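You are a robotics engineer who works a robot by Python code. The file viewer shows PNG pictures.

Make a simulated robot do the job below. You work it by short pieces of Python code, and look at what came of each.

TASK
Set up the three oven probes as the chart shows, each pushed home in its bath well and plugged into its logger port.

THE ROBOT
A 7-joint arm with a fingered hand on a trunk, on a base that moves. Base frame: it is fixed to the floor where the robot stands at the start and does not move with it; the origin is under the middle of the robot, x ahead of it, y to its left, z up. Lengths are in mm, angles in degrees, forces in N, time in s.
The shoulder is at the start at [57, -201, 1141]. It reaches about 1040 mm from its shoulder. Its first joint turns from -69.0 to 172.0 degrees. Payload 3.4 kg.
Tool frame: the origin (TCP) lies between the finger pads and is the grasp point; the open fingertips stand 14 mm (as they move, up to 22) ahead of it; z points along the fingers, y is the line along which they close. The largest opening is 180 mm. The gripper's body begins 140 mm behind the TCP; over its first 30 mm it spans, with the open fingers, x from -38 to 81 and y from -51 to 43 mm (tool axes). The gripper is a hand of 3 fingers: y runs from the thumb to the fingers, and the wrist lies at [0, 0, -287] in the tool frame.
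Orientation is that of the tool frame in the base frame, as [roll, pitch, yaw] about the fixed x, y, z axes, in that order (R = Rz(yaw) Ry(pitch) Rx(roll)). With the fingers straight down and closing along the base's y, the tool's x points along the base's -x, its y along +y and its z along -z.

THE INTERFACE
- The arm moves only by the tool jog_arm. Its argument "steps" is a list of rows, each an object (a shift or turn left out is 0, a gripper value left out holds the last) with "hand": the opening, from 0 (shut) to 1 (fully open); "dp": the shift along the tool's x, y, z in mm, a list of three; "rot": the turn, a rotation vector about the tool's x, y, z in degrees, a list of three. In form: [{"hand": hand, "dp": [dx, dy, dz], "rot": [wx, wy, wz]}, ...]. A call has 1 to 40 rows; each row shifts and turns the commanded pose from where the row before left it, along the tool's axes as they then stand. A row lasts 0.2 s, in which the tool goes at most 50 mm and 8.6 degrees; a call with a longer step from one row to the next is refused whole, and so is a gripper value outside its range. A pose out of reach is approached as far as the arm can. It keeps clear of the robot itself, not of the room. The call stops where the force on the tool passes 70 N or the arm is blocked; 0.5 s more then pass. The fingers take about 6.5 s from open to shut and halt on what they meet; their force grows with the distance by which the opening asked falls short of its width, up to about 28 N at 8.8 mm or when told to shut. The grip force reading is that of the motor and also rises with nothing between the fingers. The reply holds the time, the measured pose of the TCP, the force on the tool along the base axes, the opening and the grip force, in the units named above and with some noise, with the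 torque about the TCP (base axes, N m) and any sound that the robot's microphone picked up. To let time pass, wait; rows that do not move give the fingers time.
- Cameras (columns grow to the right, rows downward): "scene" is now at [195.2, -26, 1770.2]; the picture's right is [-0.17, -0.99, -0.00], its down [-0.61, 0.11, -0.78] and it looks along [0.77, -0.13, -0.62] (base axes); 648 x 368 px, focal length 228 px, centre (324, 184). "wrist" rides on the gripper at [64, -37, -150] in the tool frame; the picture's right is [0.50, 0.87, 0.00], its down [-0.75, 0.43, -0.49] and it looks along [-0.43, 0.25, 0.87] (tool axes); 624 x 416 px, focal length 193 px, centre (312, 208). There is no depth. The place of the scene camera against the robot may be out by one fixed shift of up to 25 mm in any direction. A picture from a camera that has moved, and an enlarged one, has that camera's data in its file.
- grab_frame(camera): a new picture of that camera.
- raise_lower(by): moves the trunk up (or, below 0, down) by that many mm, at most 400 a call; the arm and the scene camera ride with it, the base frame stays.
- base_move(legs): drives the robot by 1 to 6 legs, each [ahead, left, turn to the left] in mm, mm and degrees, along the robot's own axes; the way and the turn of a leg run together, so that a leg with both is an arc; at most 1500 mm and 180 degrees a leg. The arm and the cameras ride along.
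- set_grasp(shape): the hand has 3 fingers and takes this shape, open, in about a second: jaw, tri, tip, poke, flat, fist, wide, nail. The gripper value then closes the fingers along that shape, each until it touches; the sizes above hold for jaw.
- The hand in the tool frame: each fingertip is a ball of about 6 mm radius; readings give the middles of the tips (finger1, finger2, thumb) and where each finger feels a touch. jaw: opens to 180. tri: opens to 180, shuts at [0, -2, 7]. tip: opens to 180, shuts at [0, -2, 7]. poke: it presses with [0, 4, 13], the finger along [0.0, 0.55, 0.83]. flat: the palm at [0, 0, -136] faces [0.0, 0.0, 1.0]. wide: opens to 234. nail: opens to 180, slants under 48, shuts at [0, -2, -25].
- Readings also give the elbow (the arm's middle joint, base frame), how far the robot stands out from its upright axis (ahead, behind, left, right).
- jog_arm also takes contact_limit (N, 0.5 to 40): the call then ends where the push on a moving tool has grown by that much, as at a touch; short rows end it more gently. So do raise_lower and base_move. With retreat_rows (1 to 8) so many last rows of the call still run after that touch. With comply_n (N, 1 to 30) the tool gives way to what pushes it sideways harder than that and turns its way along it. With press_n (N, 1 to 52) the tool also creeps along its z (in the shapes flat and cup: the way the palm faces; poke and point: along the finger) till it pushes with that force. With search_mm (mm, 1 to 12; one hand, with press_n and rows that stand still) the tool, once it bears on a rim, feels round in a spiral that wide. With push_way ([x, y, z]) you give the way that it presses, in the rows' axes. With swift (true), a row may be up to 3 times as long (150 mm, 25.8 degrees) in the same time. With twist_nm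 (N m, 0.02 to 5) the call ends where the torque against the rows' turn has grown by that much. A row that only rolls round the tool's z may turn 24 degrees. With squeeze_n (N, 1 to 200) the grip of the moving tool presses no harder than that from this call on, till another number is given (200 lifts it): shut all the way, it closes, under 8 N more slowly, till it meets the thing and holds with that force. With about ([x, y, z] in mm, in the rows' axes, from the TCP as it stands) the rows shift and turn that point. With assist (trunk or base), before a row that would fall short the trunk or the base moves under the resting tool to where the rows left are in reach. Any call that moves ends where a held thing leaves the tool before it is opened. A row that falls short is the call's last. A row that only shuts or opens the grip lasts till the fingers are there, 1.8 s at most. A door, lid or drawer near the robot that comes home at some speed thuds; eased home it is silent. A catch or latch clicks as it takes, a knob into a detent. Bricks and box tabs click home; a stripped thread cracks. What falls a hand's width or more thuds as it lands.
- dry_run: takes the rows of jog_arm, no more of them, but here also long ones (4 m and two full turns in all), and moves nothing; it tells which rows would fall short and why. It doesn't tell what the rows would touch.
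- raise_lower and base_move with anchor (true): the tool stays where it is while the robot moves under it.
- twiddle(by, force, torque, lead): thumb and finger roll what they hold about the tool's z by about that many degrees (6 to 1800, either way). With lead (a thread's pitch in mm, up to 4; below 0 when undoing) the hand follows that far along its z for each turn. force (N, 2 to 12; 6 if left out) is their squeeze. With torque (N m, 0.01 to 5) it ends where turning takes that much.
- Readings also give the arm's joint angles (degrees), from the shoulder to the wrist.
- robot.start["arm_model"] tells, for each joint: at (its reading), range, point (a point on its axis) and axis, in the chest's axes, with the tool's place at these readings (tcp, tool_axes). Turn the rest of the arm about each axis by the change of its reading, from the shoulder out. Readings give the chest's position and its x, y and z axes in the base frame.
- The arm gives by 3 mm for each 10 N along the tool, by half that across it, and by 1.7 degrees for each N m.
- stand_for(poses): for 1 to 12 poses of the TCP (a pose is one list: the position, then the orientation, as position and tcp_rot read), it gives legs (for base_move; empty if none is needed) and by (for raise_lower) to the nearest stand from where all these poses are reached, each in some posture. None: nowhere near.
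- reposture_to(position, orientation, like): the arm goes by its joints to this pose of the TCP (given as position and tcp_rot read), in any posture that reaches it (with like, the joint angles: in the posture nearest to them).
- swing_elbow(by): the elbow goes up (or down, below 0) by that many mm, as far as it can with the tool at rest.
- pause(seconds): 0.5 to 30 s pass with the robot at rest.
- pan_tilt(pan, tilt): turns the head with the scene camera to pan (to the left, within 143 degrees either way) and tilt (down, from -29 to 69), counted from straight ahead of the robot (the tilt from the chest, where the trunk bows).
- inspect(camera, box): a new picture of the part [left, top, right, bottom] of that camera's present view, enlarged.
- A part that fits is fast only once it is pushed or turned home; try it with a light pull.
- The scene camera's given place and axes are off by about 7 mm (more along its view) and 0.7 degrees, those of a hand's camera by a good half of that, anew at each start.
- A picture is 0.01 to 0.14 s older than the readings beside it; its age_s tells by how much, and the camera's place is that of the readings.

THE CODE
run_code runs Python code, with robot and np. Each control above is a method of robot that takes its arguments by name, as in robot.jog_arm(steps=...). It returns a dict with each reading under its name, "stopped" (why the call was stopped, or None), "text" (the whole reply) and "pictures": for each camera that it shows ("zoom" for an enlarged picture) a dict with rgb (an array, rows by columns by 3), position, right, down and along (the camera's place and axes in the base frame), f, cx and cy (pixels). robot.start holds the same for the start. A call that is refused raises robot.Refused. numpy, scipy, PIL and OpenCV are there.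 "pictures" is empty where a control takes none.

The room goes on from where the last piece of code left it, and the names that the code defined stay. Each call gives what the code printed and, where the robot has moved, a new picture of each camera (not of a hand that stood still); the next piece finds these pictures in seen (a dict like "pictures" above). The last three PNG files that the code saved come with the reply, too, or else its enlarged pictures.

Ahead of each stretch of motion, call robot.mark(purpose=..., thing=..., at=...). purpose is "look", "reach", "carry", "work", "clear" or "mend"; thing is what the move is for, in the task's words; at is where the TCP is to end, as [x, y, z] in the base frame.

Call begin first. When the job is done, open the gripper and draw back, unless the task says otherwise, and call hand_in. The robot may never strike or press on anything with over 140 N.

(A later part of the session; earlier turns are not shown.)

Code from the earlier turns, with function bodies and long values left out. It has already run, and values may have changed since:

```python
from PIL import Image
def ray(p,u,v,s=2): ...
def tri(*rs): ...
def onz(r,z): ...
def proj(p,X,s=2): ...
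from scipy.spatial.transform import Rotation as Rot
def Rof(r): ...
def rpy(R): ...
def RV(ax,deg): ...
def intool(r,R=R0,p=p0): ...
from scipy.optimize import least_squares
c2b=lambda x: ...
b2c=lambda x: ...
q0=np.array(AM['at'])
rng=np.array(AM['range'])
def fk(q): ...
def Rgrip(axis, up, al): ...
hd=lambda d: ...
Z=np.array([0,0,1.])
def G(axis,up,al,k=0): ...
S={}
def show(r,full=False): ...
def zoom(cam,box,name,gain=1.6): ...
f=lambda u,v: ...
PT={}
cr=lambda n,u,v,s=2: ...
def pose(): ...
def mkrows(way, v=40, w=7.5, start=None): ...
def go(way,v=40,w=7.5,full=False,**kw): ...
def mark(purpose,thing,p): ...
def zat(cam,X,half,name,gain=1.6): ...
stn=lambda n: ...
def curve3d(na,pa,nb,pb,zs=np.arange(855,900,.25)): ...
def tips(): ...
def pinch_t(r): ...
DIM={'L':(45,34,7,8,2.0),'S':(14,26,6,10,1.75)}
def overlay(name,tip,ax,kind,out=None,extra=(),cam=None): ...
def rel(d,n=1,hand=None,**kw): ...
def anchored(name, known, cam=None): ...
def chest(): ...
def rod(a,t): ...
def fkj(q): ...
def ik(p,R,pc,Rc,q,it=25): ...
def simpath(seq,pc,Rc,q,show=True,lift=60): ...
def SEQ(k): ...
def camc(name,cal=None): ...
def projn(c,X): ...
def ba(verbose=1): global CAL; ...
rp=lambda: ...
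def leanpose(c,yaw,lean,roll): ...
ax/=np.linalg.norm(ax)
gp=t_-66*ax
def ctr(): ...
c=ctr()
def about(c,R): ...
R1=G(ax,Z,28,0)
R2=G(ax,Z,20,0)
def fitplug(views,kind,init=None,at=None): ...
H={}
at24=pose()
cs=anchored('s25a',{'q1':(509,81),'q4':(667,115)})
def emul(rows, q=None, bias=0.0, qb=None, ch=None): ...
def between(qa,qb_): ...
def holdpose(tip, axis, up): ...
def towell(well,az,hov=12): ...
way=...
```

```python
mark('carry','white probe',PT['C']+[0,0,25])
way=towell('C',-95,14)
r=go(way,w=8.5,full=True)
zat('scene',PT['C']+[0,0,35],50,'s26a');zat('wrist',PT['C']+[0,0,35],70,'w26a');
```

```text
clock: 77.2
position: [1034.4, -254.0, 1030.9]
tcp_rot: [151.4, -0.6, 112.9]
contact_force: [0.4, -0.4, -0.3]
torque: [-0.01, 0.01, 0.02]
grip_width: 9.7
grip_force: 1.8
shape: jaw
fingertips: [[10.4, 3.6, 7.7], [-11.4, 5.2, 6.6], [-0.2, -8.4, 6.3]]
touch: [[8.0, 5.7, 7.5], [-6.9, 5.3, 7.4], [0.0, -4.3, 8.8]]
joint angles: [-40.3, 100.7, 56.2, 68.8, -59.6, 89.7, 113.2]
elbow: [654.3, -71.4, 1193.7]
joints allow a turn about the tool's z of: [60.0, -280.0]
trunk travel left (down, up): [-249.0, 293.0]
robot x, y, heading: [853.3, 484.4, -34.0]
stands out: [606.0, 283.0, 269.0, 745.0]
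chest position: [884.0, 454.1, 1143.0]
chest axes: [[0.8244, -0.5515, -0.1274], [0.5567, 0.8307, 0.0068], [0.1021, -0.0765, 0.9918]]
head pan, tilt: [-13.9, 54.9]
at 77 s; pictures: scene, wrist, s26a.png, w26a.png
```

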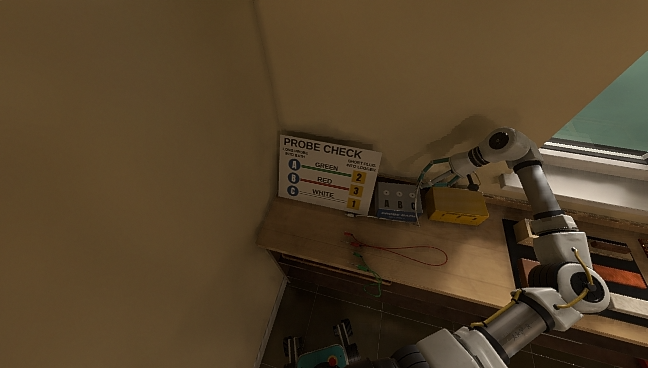

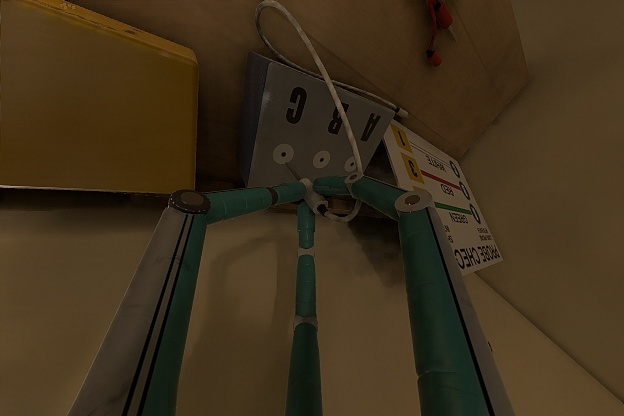

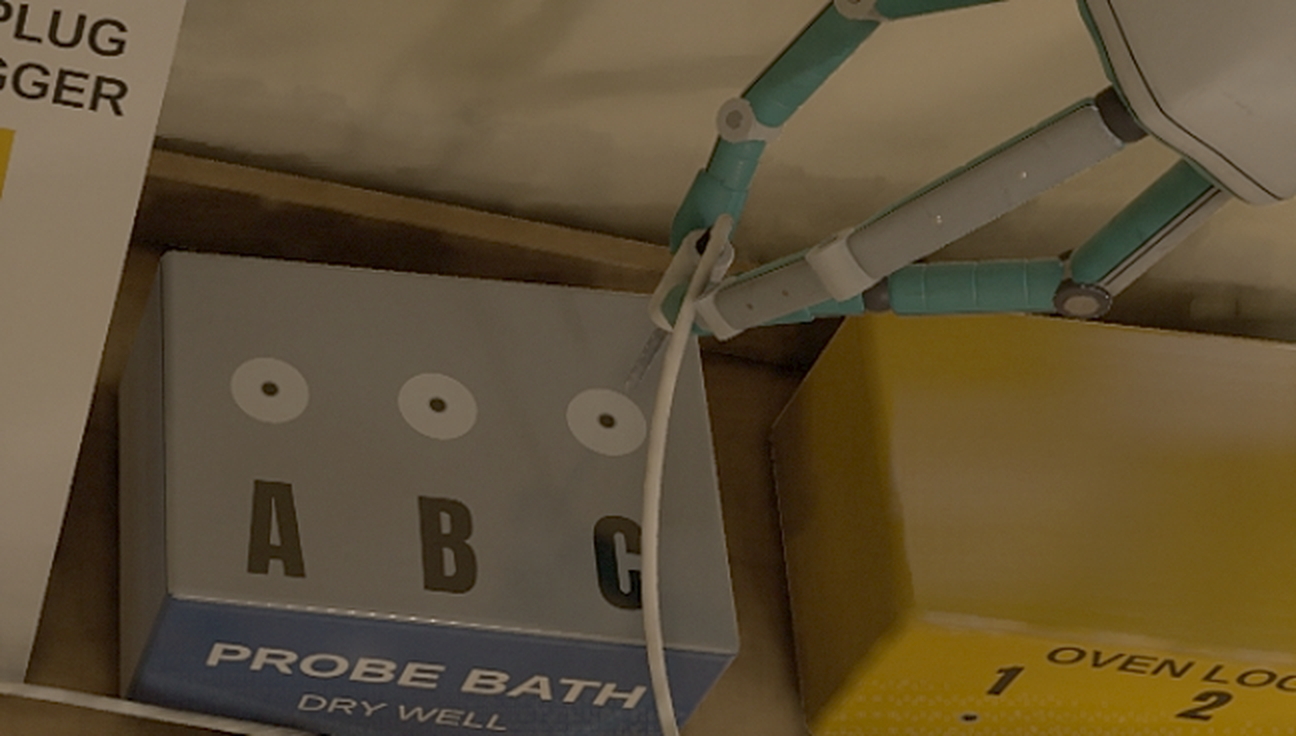

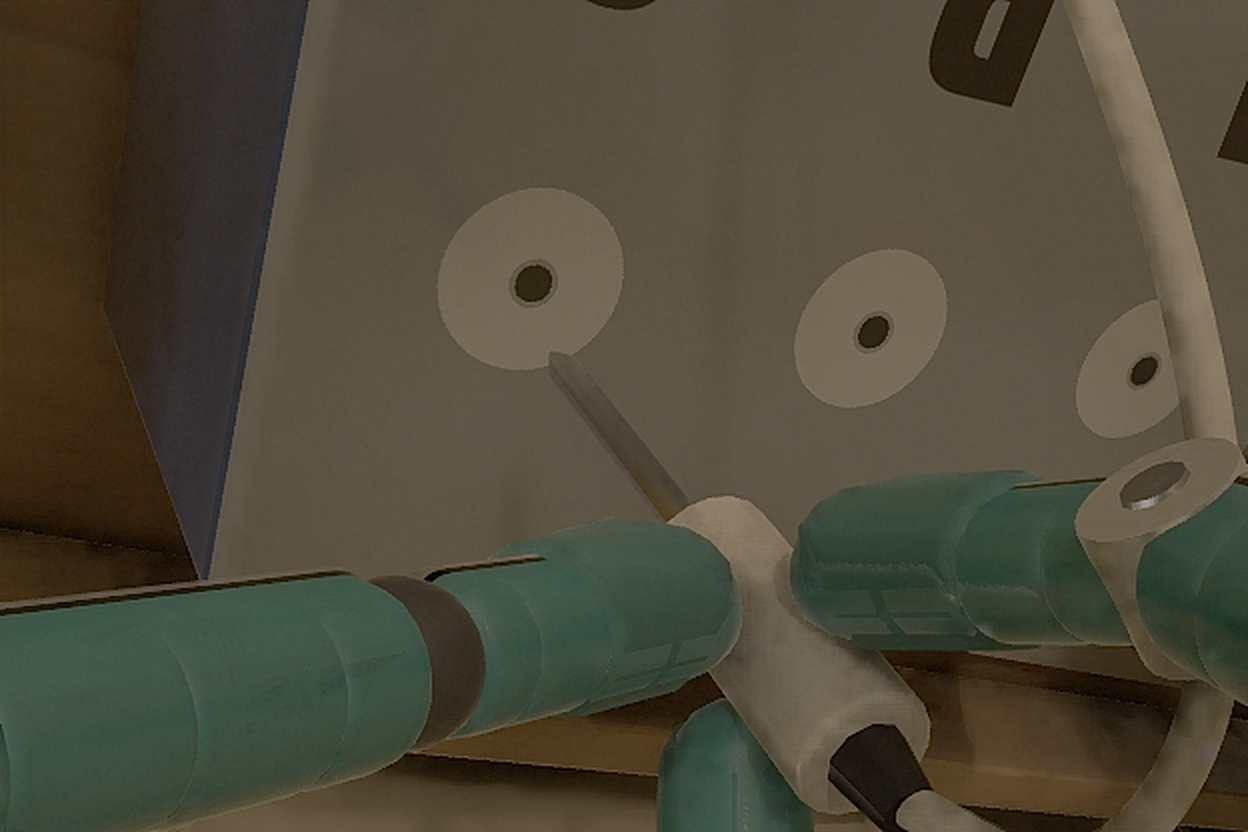

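```python
cs=anchored('s26a',{'C':(607,421.5)});cw=anchored('w26a',{'C':(533.5,283.5)})
print(onz(cr('w26a',533.5,283.5),PT['C'][2]),onz(cr('w26a',873.5,331.5),PT['C'][2]))
t_,a_=fitplug([(cs,{0:(627,388),'b':(711,235)}),(cw,{0:(552,353),'b':(917,812)})],'L')
print(tri(ray(cs,627,388),ray(cw,552,353)),PT['C'])
overlay('w26a',t_,a_,'L',cam=cw);overlay('s26a',t_,a_,'L',cam=cs)
zat('scene',[600,900,870],60,'s26b');
```

```text
[706.7 804.5 946.1] [700.  856.4 946.1]
tip [709.2 801.1 960.6] axis [0.021, -0.032, -0.999] | tool: tip [ -2.4 -29.5  63.9] alpha 30.3 side -1.9 s 66.0 at [-0.2  3.8  7. ] res 1.5
(array([709.4, 801.1, 960.9]), [0.5, 0.5]) [706.4 802.7 946.1]
at 77 s; pictures: w26a_o.png, s26a_o.png, s26b.png
```

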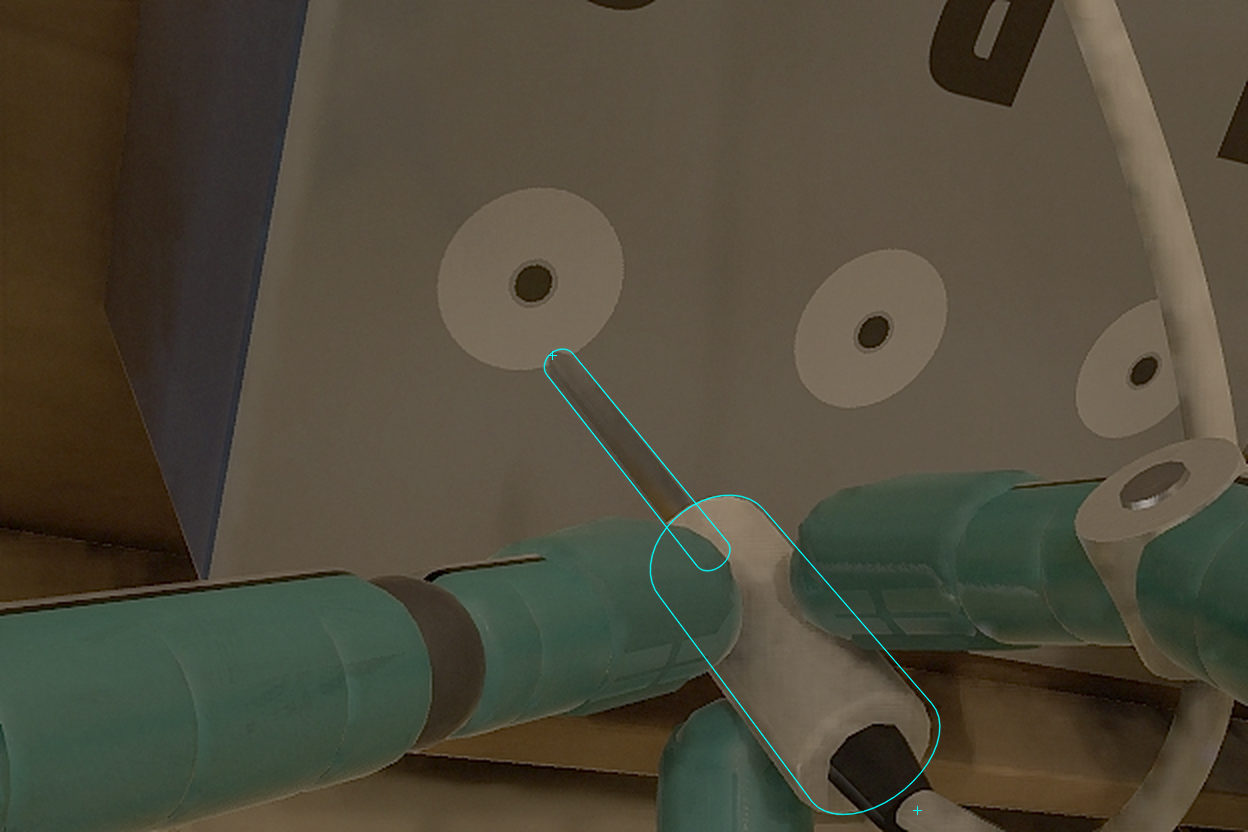

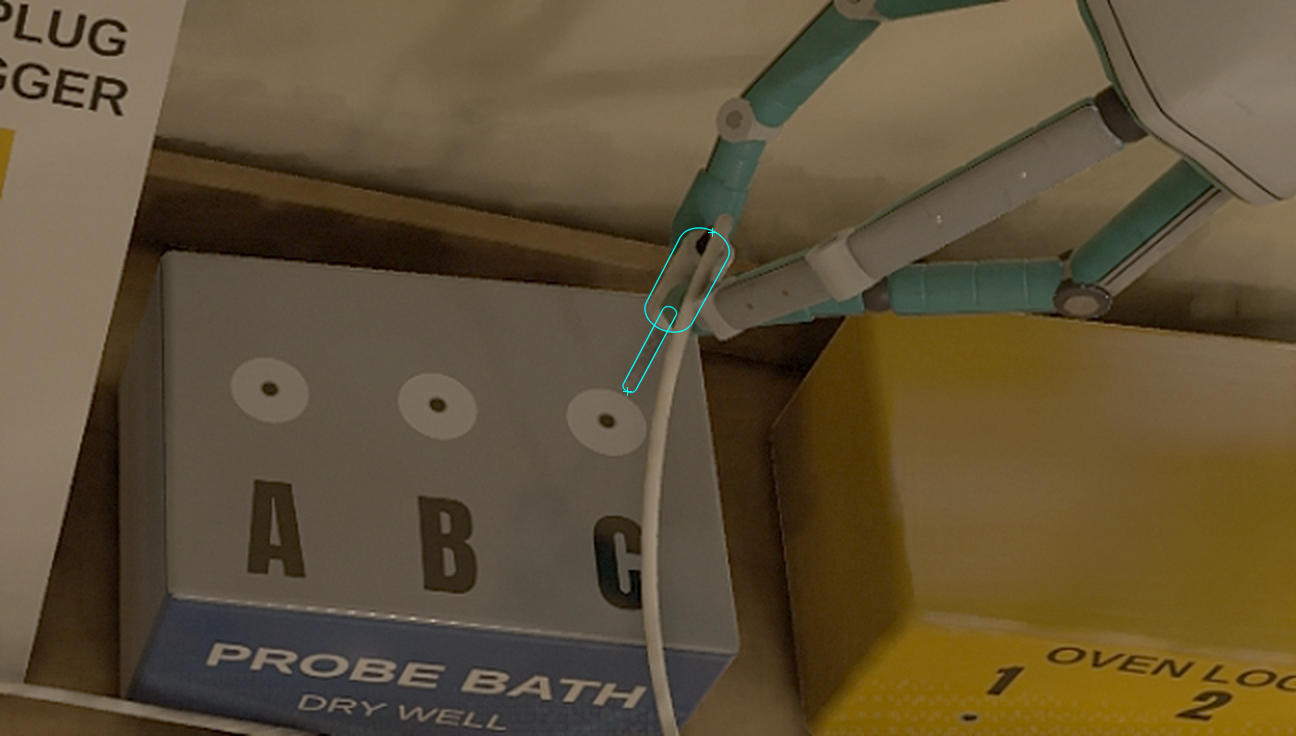

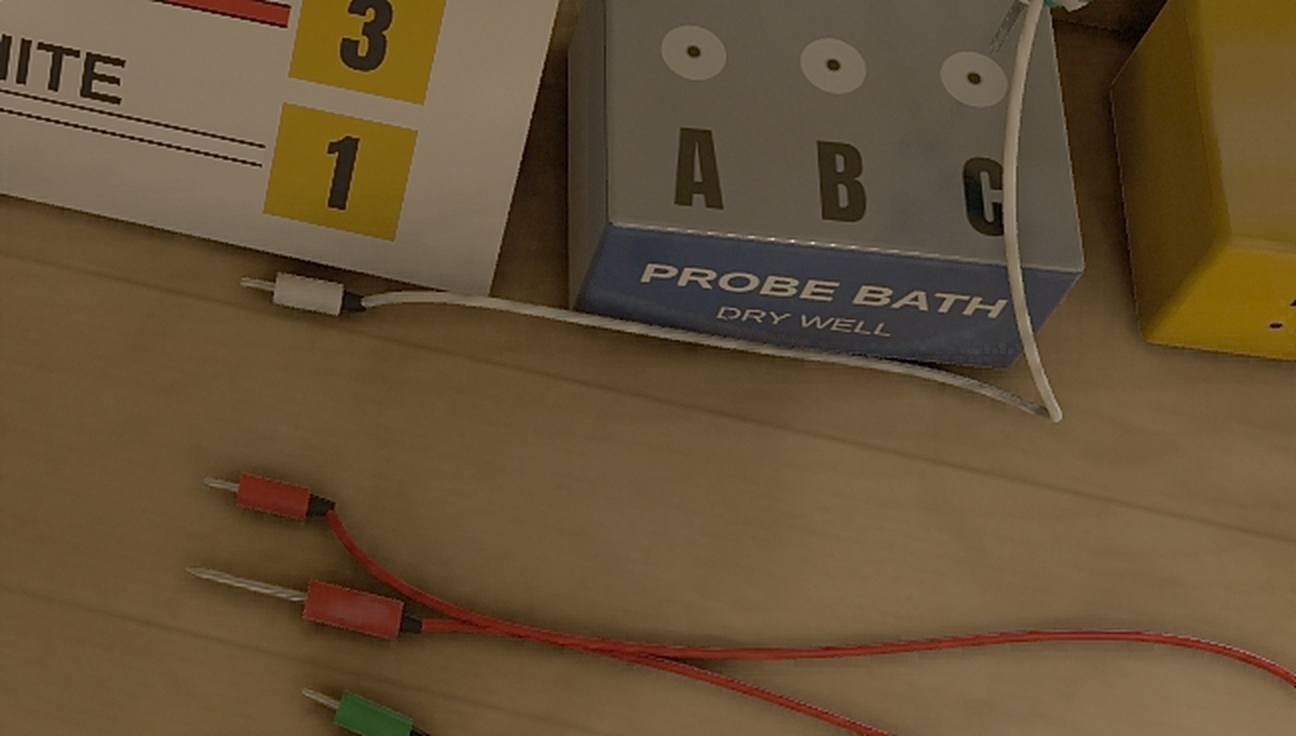

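```python
def align(t,a,tip,axis):
    p,R=pose();axis=np.array(axis,float);c=np.cross(a,axis);D=Rot.from_rotvec(c/np.linalg.norm(c)*np.arctan2(np.linalg.norm(c),a@axis)).as_matrix()
    return np.array(tip)+D@(p-t),D@R
r=go([(*align(t_,a_,PT['C']+[0,0,2.5],-Z),None,2)])
zat('scene',PT['C']+[0,0,10],26,'s27a');zat('wrist',PT['C']+[0,0,15],35,'w27a');
```

```text
t 78.1 stop None | pos(c) [ 705.6  793.9 1018.6] F(c) [ 0.2 -0.3  0.4] w 9.7 gf 2.2 q [-41. 100.  56.  69. -58.  89. 112.]
at 78 s; pictures: scene, wrist, s27a.png, w27a.png
```

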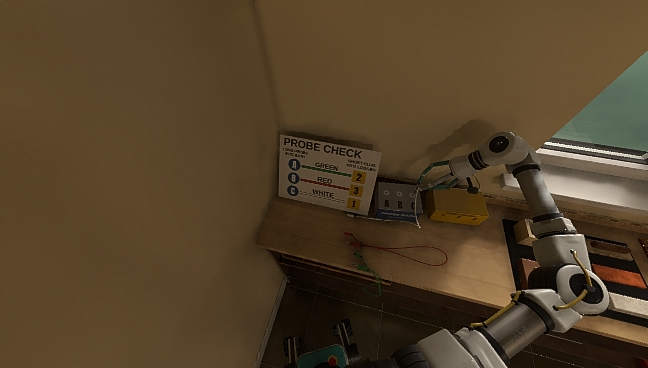

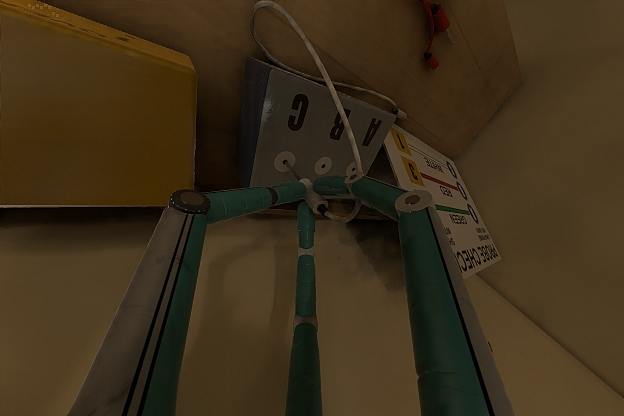

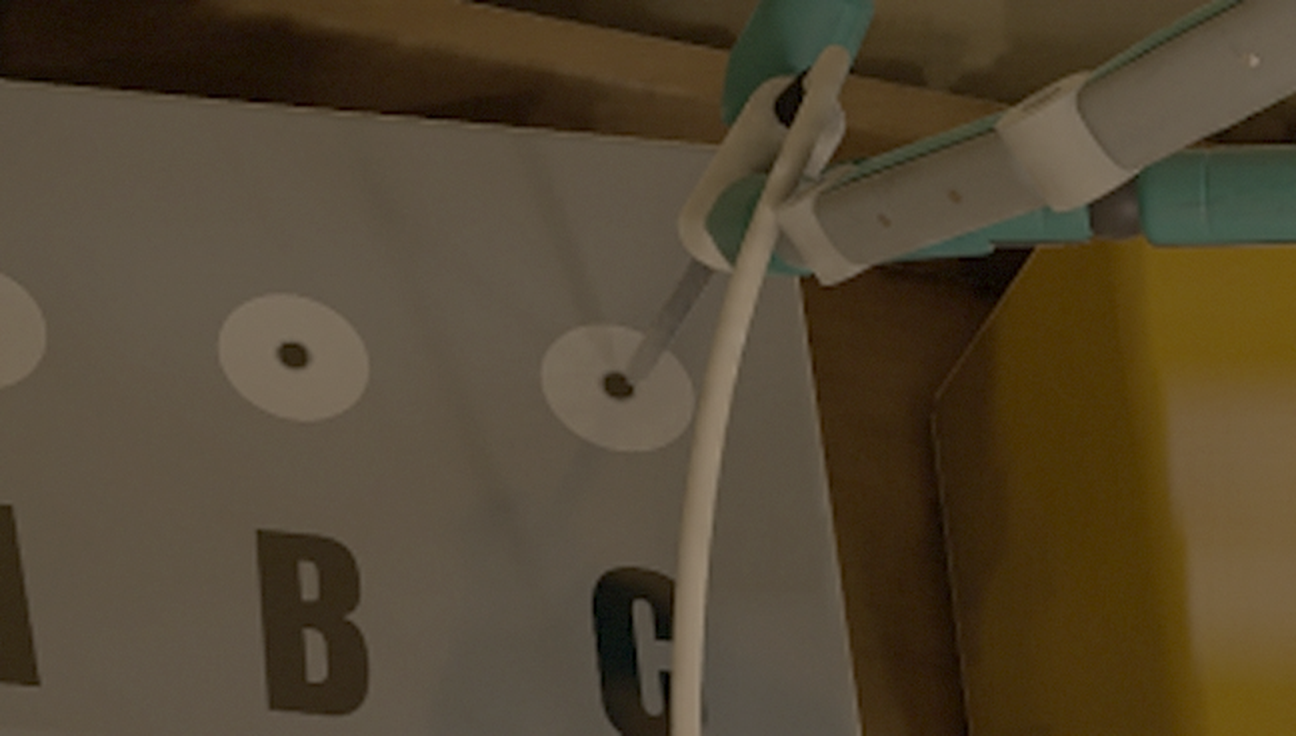

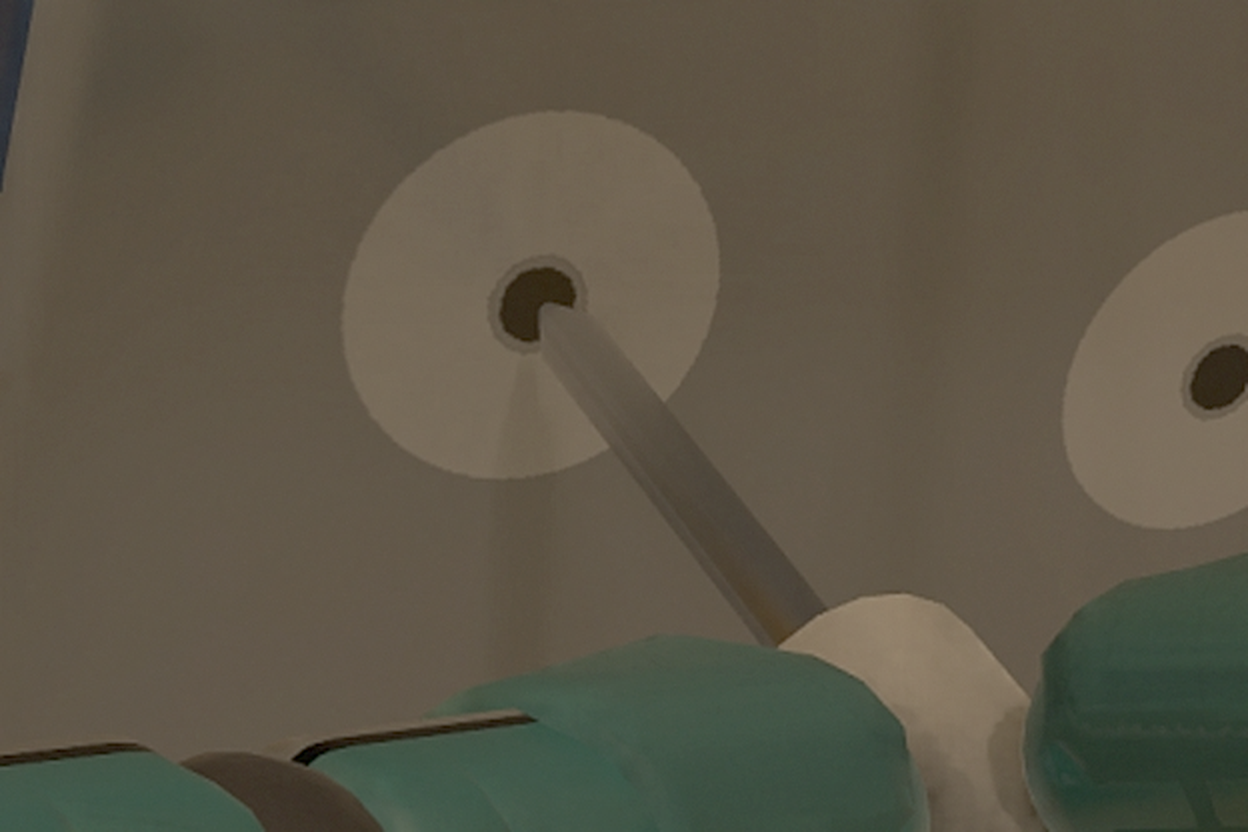

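```python
def off(k,sn,sh,st,wn,wh,wt):
    cs=anchored(sn,{k:sh});cw=anchored(wn,{k:wh});x,e=tri(ray(cs,*st),ray(cw,*wt))
    d=x-tri(ray(cs,*sh),ray(cw,*wh))[0];print('offset',d,e);return d
d=off('C','s27a',(618,386),(632,382),'w27a',(538,304),(547,310))
p,R=pose();print(p+R@H['t']-PT['C'],R@H['a'])
def crop(name,u,v,h=70,out='crop',k=8):
    im=np.array(Image.open(name+'.png').convert('RGB')).astype(float)[v-h//2:v+h//2+1,u-h//2:u+h//2+1]
    lo,hi=np.percentile(im,[.5,99.8]);im=np.clip((im-lo)/(hi-lo),0,1)*255
    Image.fromarray(im.astype(np.uint8)).resize((im.shape[1]*k,im.shape[0]*k),Image.BICUBIC).save(out+'.png');print('origin',u-h//2,v-h//2,'scale',k)
crop('s27a',630,370,100)
```

```text
offset [-1.1 -1.2  3.4] [0.0, 0.0]
[-0.1 -2.   2.3] [ 0. -0. -1.]
origin 580 320 scale 8
at 78 s; pictures: crop.png
```

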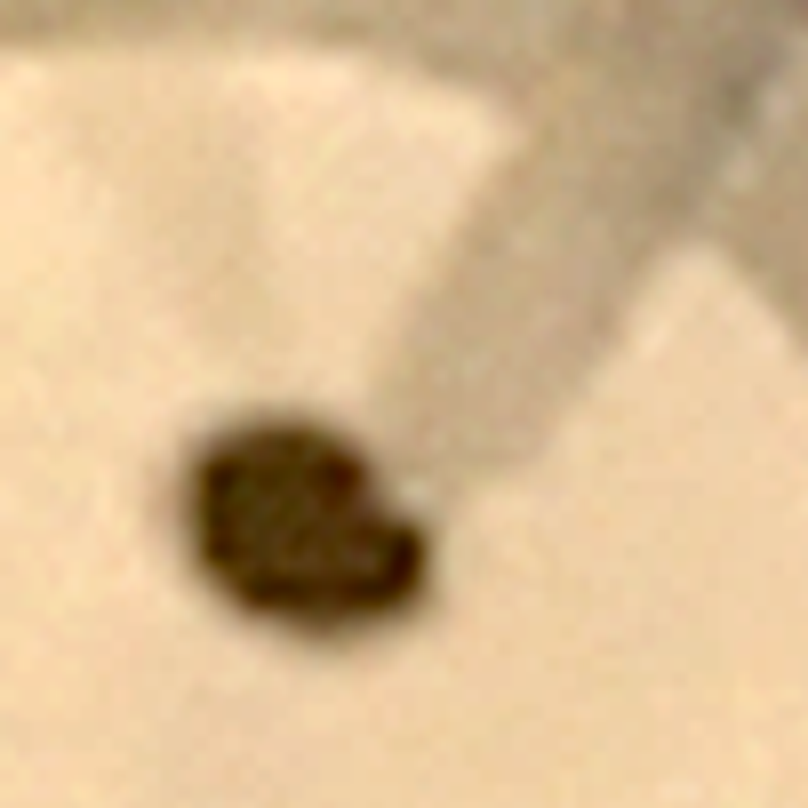

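```python
mark('work','white probe',pose()[0]-[0,0,48])
p,R=pose();z0=p[2]-3.1;cor=np.array([.9,1.1,0])
r=go([(p+cor,R,None),(p+cor+[0,0,-7],R,None,3),(p+cor+[0,0,-40],R,None,7)],contact_limit=2.5,full=True);print('depth',z0-pose()[0][2],pose()[0]-p)
zat('scene',PT['C']+[0,0,10],30,'s28a');zat('wrist',PT['C']+[0,0,15],50,'w28a');
```

```text
clock: 80.8
position: [1034.0, -253.6, 994.8]
tcp_rot: [149.8, -1.8, 113.0]
contact_force: [-0.3, 0.6, -1.8]
torque: [-0.02, 0.02, 0.01]
grip_width: 10.2
grip_force: 2.1
shape: jaw
fingertips: [[11.1, 4.5, 6.7], [-11.4, 5.2, 6.6], [-0.2, -8.4, 6.3]]
touch: [[7.0, 5.1, 7.7], [-7.2, 4.5, 6.7], [0.4, -3.1, 9.0]]
joint angles: [-42.5, 99.0, 53.4, 69.7, -57.1, 86.0, 110.9]
elbow: [645.8, -72.2, 1182.2]
joints allow a turn about the tool's z of: [60.0, -280.0]
trunk travel left (down, up): [-249.0, 293.0]
robot x, y, heading: [853.3, 484.4, -34.0]
stands out: [605.0, 283.0, 269.0, 753.0]
chest position: [884.0, 454.0, 1142.9]
chest axes: [[0.8244, -0.5515, -0.1276], [0.5567, 0.8307, 0.0069], [0.1022, -0.0767, 0.9918]]
head pan, tilt: [-13.9, 54.9]
stopped in row 10: the force on the tool changed by as much as was asked; the commanded pose now lies on the row's line, as far along as the tool got
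depth 20.700000000000045 [  0.9   2.4 -23.8]
at 81 s; pictures: scene, wrist, s28a.png, w28a.png
```

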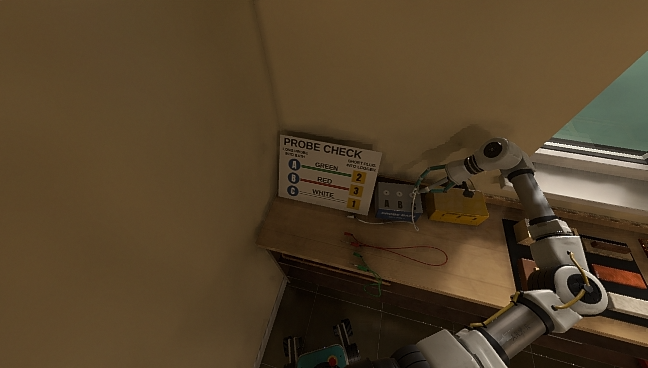

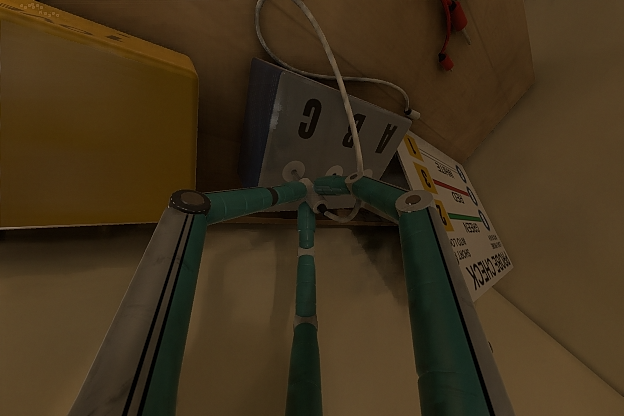

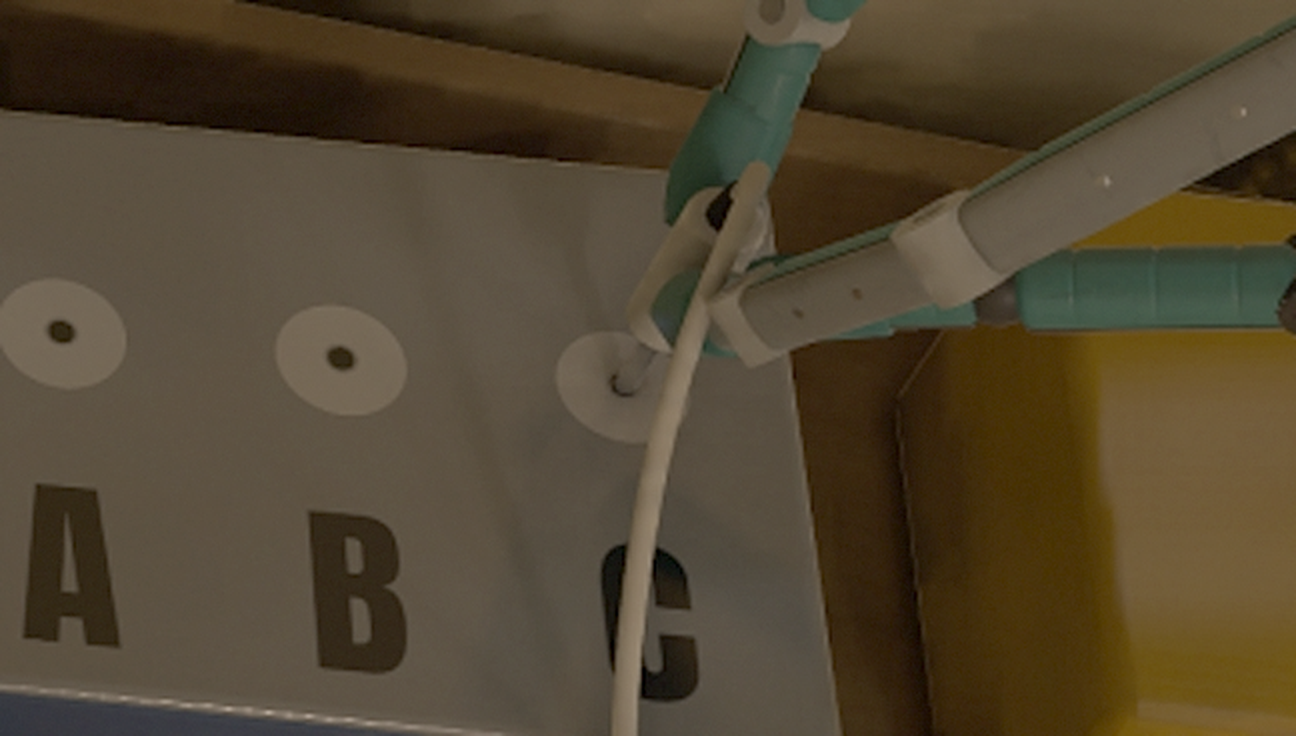

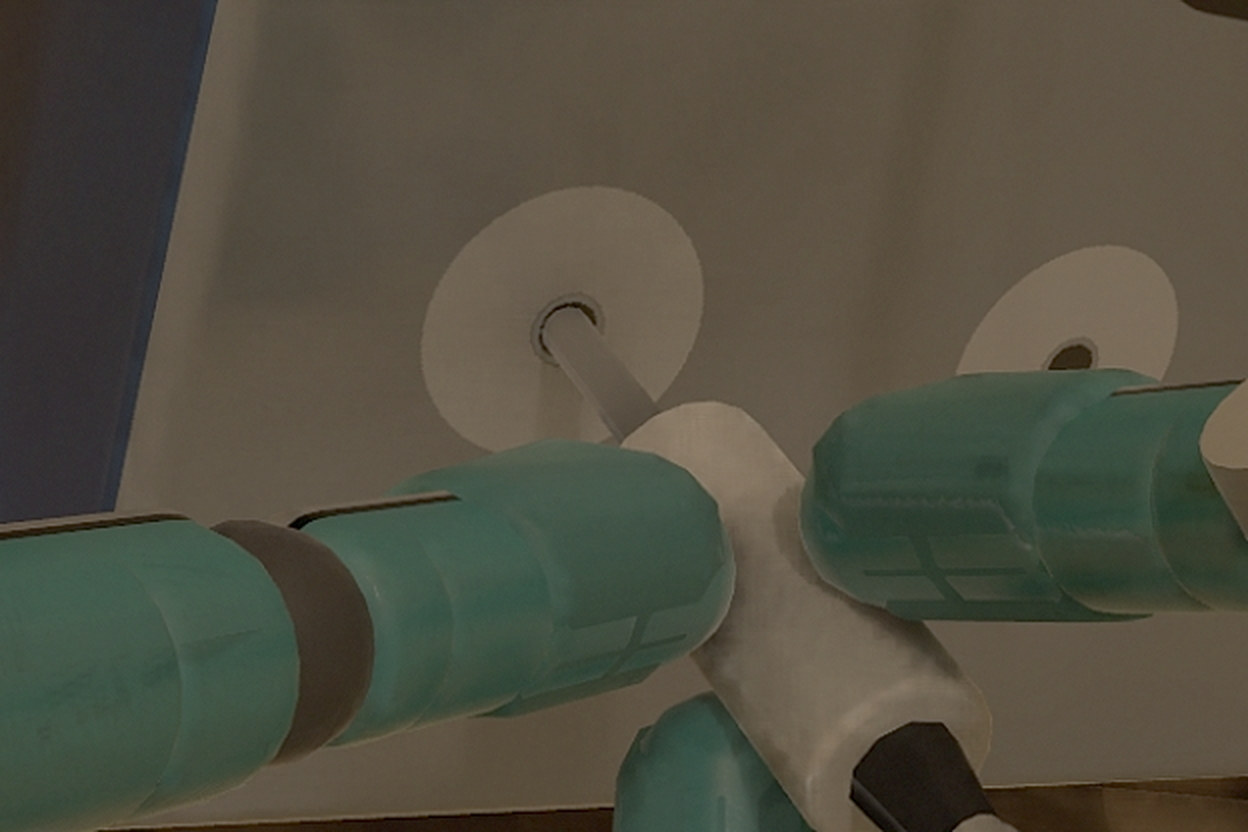

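```python
r=rel([0,0.5,-26],8,contact_limit=12,squeeze_n=3,full=True);print('depth',z0-pose()[0][2])
zat('scene',PT['C']+[0,0,10],30,'s29a');zat('wrist',PT['C']+[0,0,15],50,'w29a');
```

```text
clock: 82.9
position: [1030.4, -254.6, 972.6]
tcp_rot: [149.5, -1.8, 112.9]
contact_force: [-2.0, -1.1, 5.0]
torque: [0.02, -0.04, -0.03]
grip_width: 7.5
grip_force: 2.6
shape: jaw
fingertips: [[10.1, 4.6, 7.0], [-10.7, 2.5, 6.4], [-1.0, -6.4, 6.3]]
touch: [[6.0, 5.0, 7.6], [-7.1, 3.6, 8.3], -]
joint angles: [-43.7, 98.2, 51.9, 70.6, -56.5, 83.3, 109.7]
elbow: [643.0, -69.6, 1177.1]
joints allow a turn about the tool's z of: [60.0, -280.0]
trunk travel left (down, up): [-249.0, 293.0]
robot x, y, heading: [853.3, 484.4, -34.0]
stands out: [604.0, 283.0, 269.0, 754.0]
chest position: [885.0, 453.4, 1142.9]
chest axes: [[0.8245, -0.5516, -0.1266], [0.5568, 0.8306, 0.0066], [0.1015, -0.076, 0.9919]]
head pan, tilt: [-13.9, 54.9]
depth 42.89999999999998
at 83 s; pictures: scene, wrist, s29a.png, w29a.png
```

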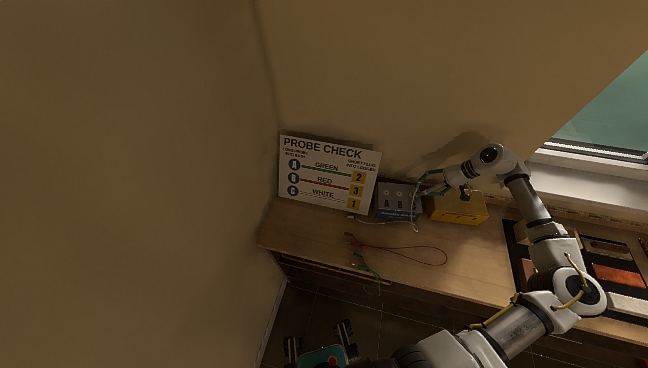

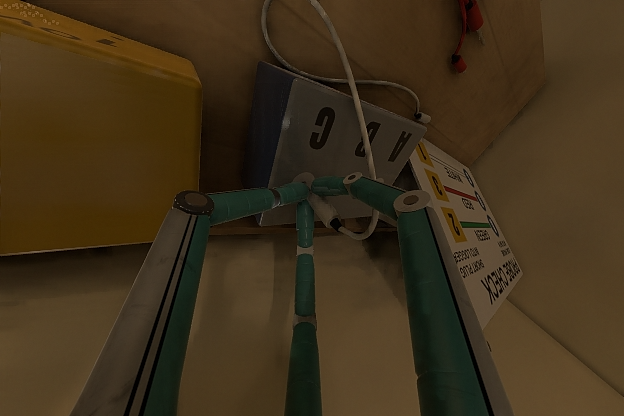

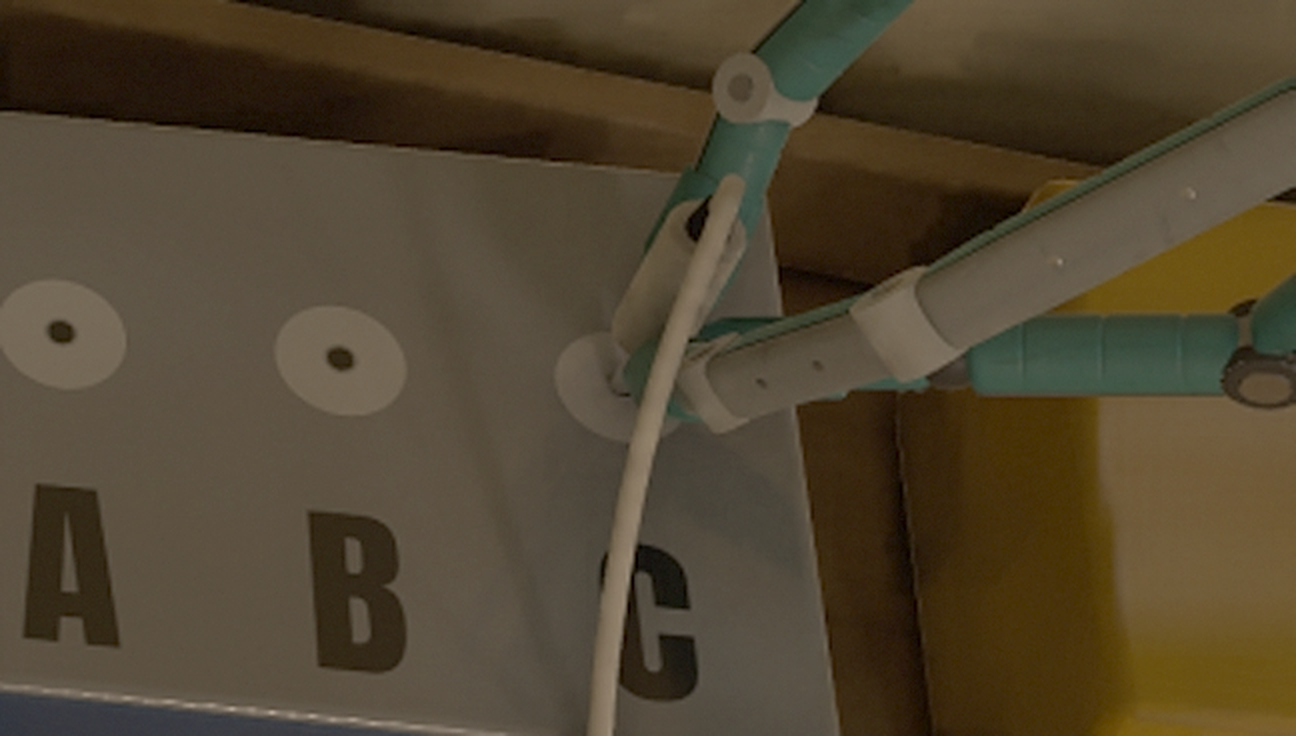

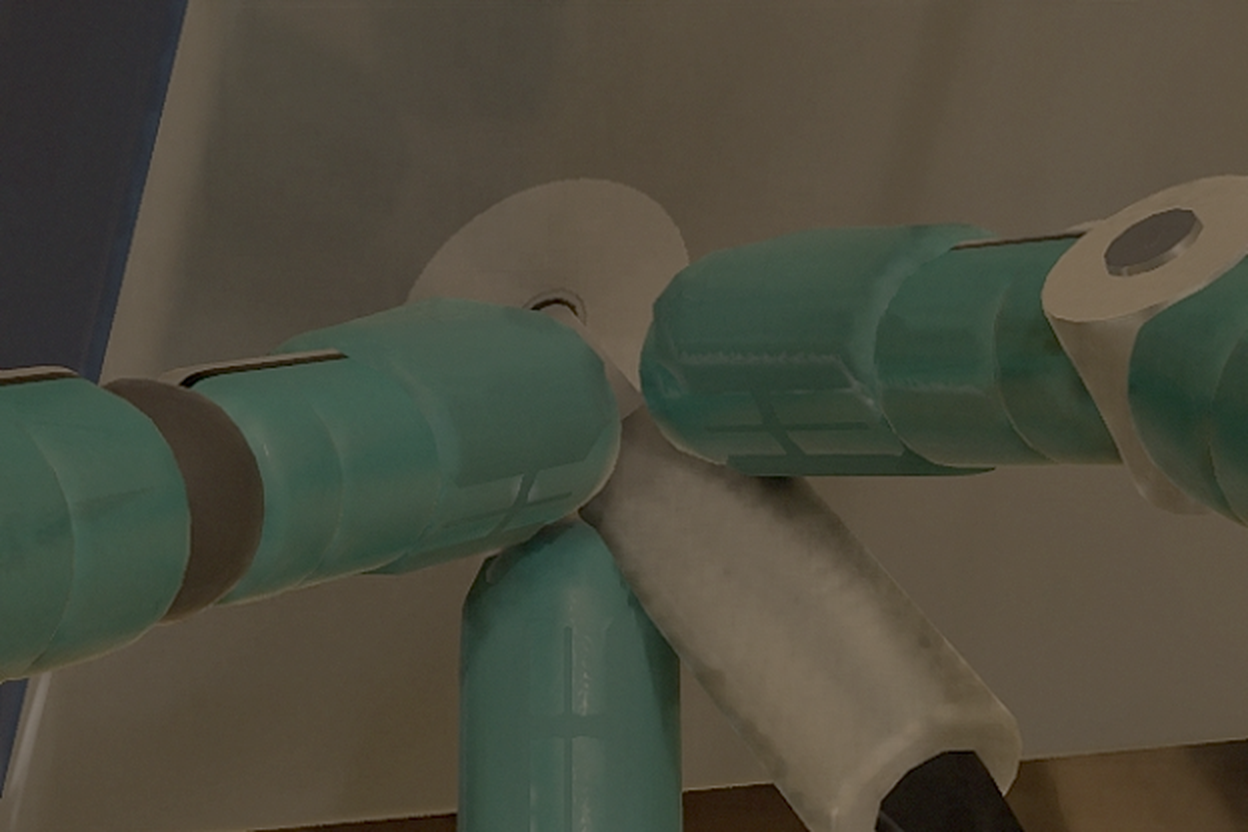

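```python
for sn,wn,wh,rb in [('s28a','w28a',(567,330),(895,770)),('s29a','w29a',(551,327),(922,805))]:
    cw=anchored(wn,{'C':wh});cs=anchored(sn,{'C':(622,386),'B':(341,358)})
    print(tri(ray(cw,*rb),(PT['C'],Z)))
overlay('w29a',PT['C']-[0,0,23],-Z,'L',cam=cw);overlay('s29a',PT['C']-[0,0,23],-Z,'L',cam=cs)
zat('wrist',PT['C']+[0,0,45],70,'w29b');
```

```text
(array([ 706.8,  802.4, 1002.9]), [0.6, 0.6])
(array([706.7, 802.5, 999.6]), [0.4, 0.4])
at 83 s; pictures: w29a_o.png, s29a_o.png, w29b.png
```

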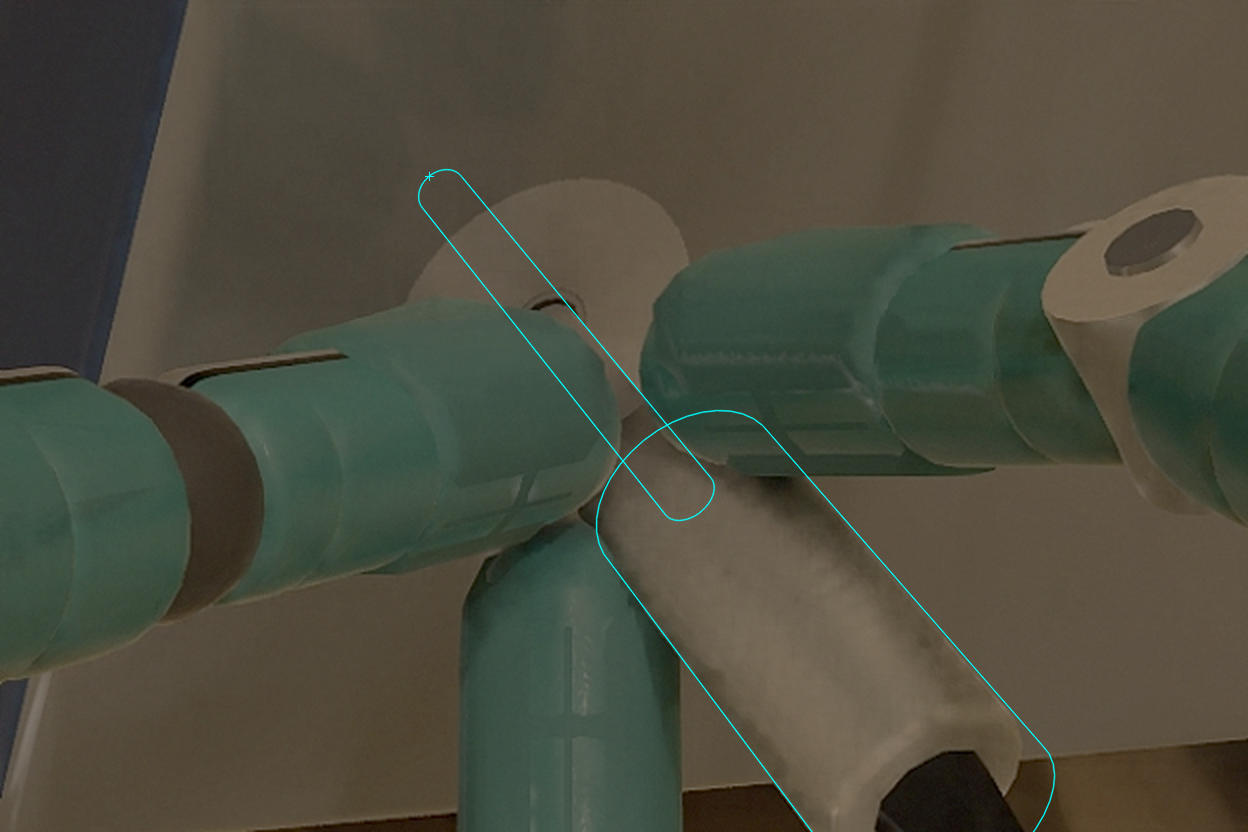

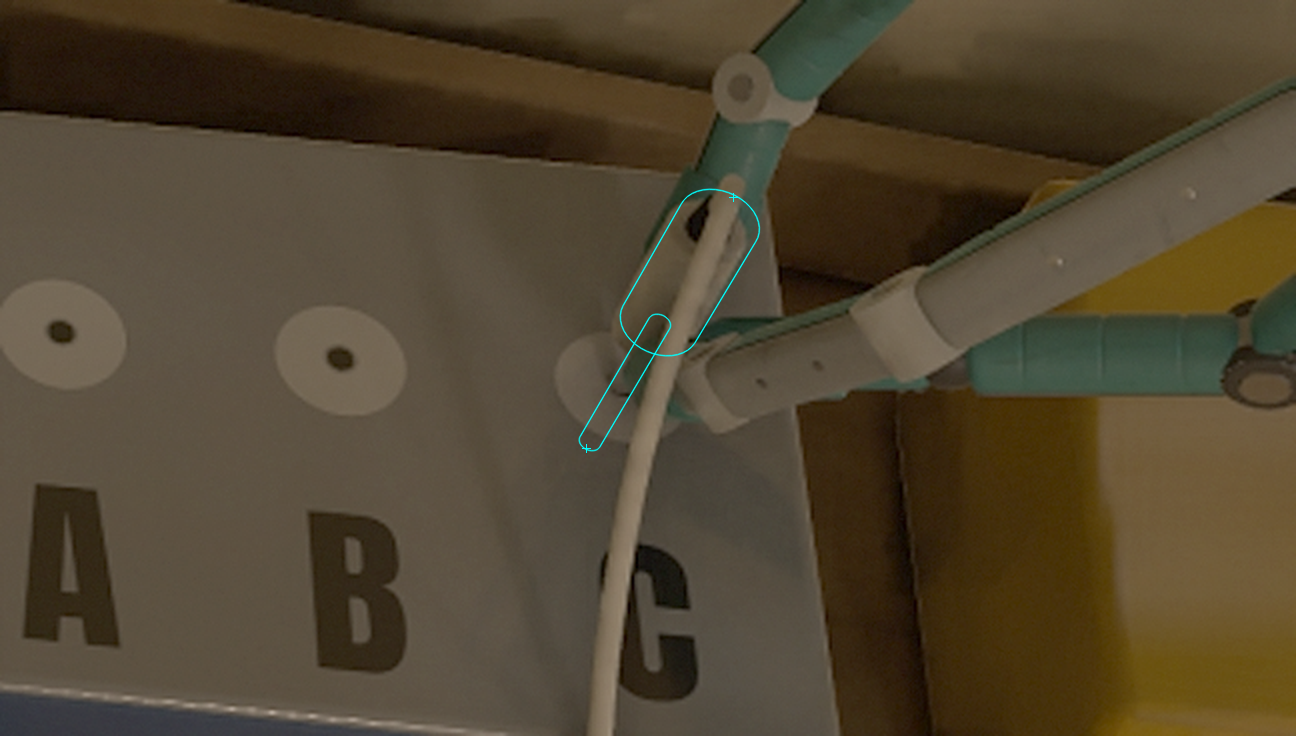

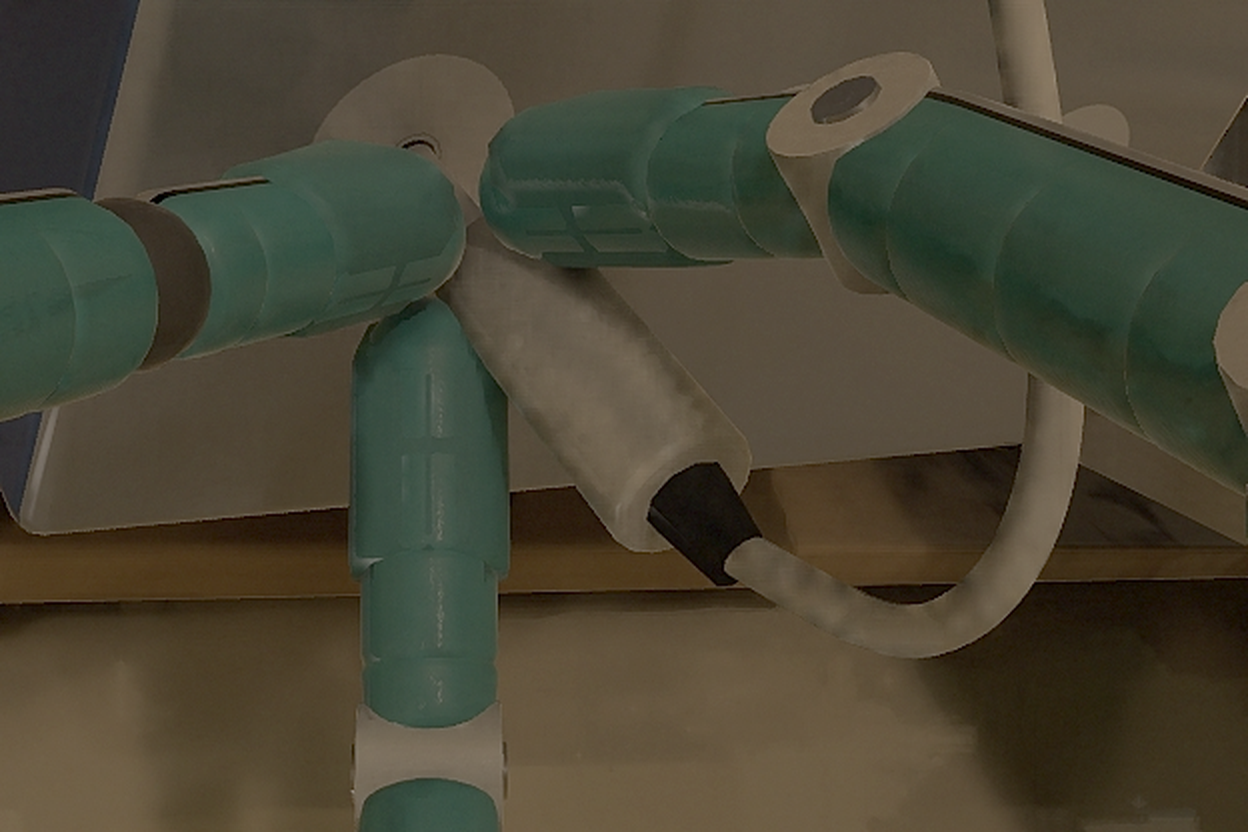

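```python
p,R=pose();c=ctr();W=np.array([706.6,803.3,0]);print(c)
R1=G(-Z,hd(-88),15,0);R2=G(-Z,hd(-80),1,0)
way=[(p+[1,2,3],R,22),(about(W+[0,-2,990],R1),R1,None,2),(about(W+[0,0,1008],R2),R2,None,2),(about(W+[0,0,1008],R2),R2,None)]
rows=mkrows(way,w=8.5);print(emul(rows),robot.dry_run(steps=rows)['text'][:40])
mark('work','white probe',W+[0,0,995])
r=go(way,w=8.5,full=True);print(tips())
zat('scene',PT['C']+[0,0,30],30,'s30a');zat('wrist',PT['C']+[0,0,45],60,'w30a');
```

```text
[705.9 796.3 966.6]
(array([-39., 116.,  50.,  70., -73.,  96., 109.]), 317, array([ 412.,  606., 1256.]), np.float64(0.0)) every row is in reach
fingertips at the 
clock: 84.7
position: [1043.1, -251.6, 1013.7]
tcp_rot: [178.9, 0.0, 127.9]
contact_force: [-0.9, -0.1, 0.4]
torque: [0.0, -0.02, 0.02]
grip_width: 21.9
grip_force: 0.1
shape: jaw
fingertips: [[14.8, 9.3, 6.8], [-14.6, 8.6, 7.6], [0.1, -17.0, 7.6]]
joint angles: [-39.2, 115.4, 50.0, 70.2, -73.3, 96.0, 108.5]
elbow: [725.1, -77.1, 1257.2]
joints allow a turn about the tool's z of: [60.0, -280.0]
trunk travel left (down, up): [-249.0, 293.0]
robot x, y, heading: [853.4, 484.4, -34.0]
stands out: [633.0, 282.0, 269.0, 638.0]
chest position: [885.5, 454.4, 1142.3]
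chest axes: [[0.8243, -0.5517, -0.1275], [0.5568, 0.8306, 0.0061], [0.1025, -0.076, 0.9918]]
head pan, tilt: [-13.9, 54.9]
[[ 692.8  812.1 1007.1]
 [ 721.9  816.5 1006.3]
 [ 711.9  788.8 1005.8]]
at 85 s; pictures: scene, wrist, s30a.png, w30a.png
```

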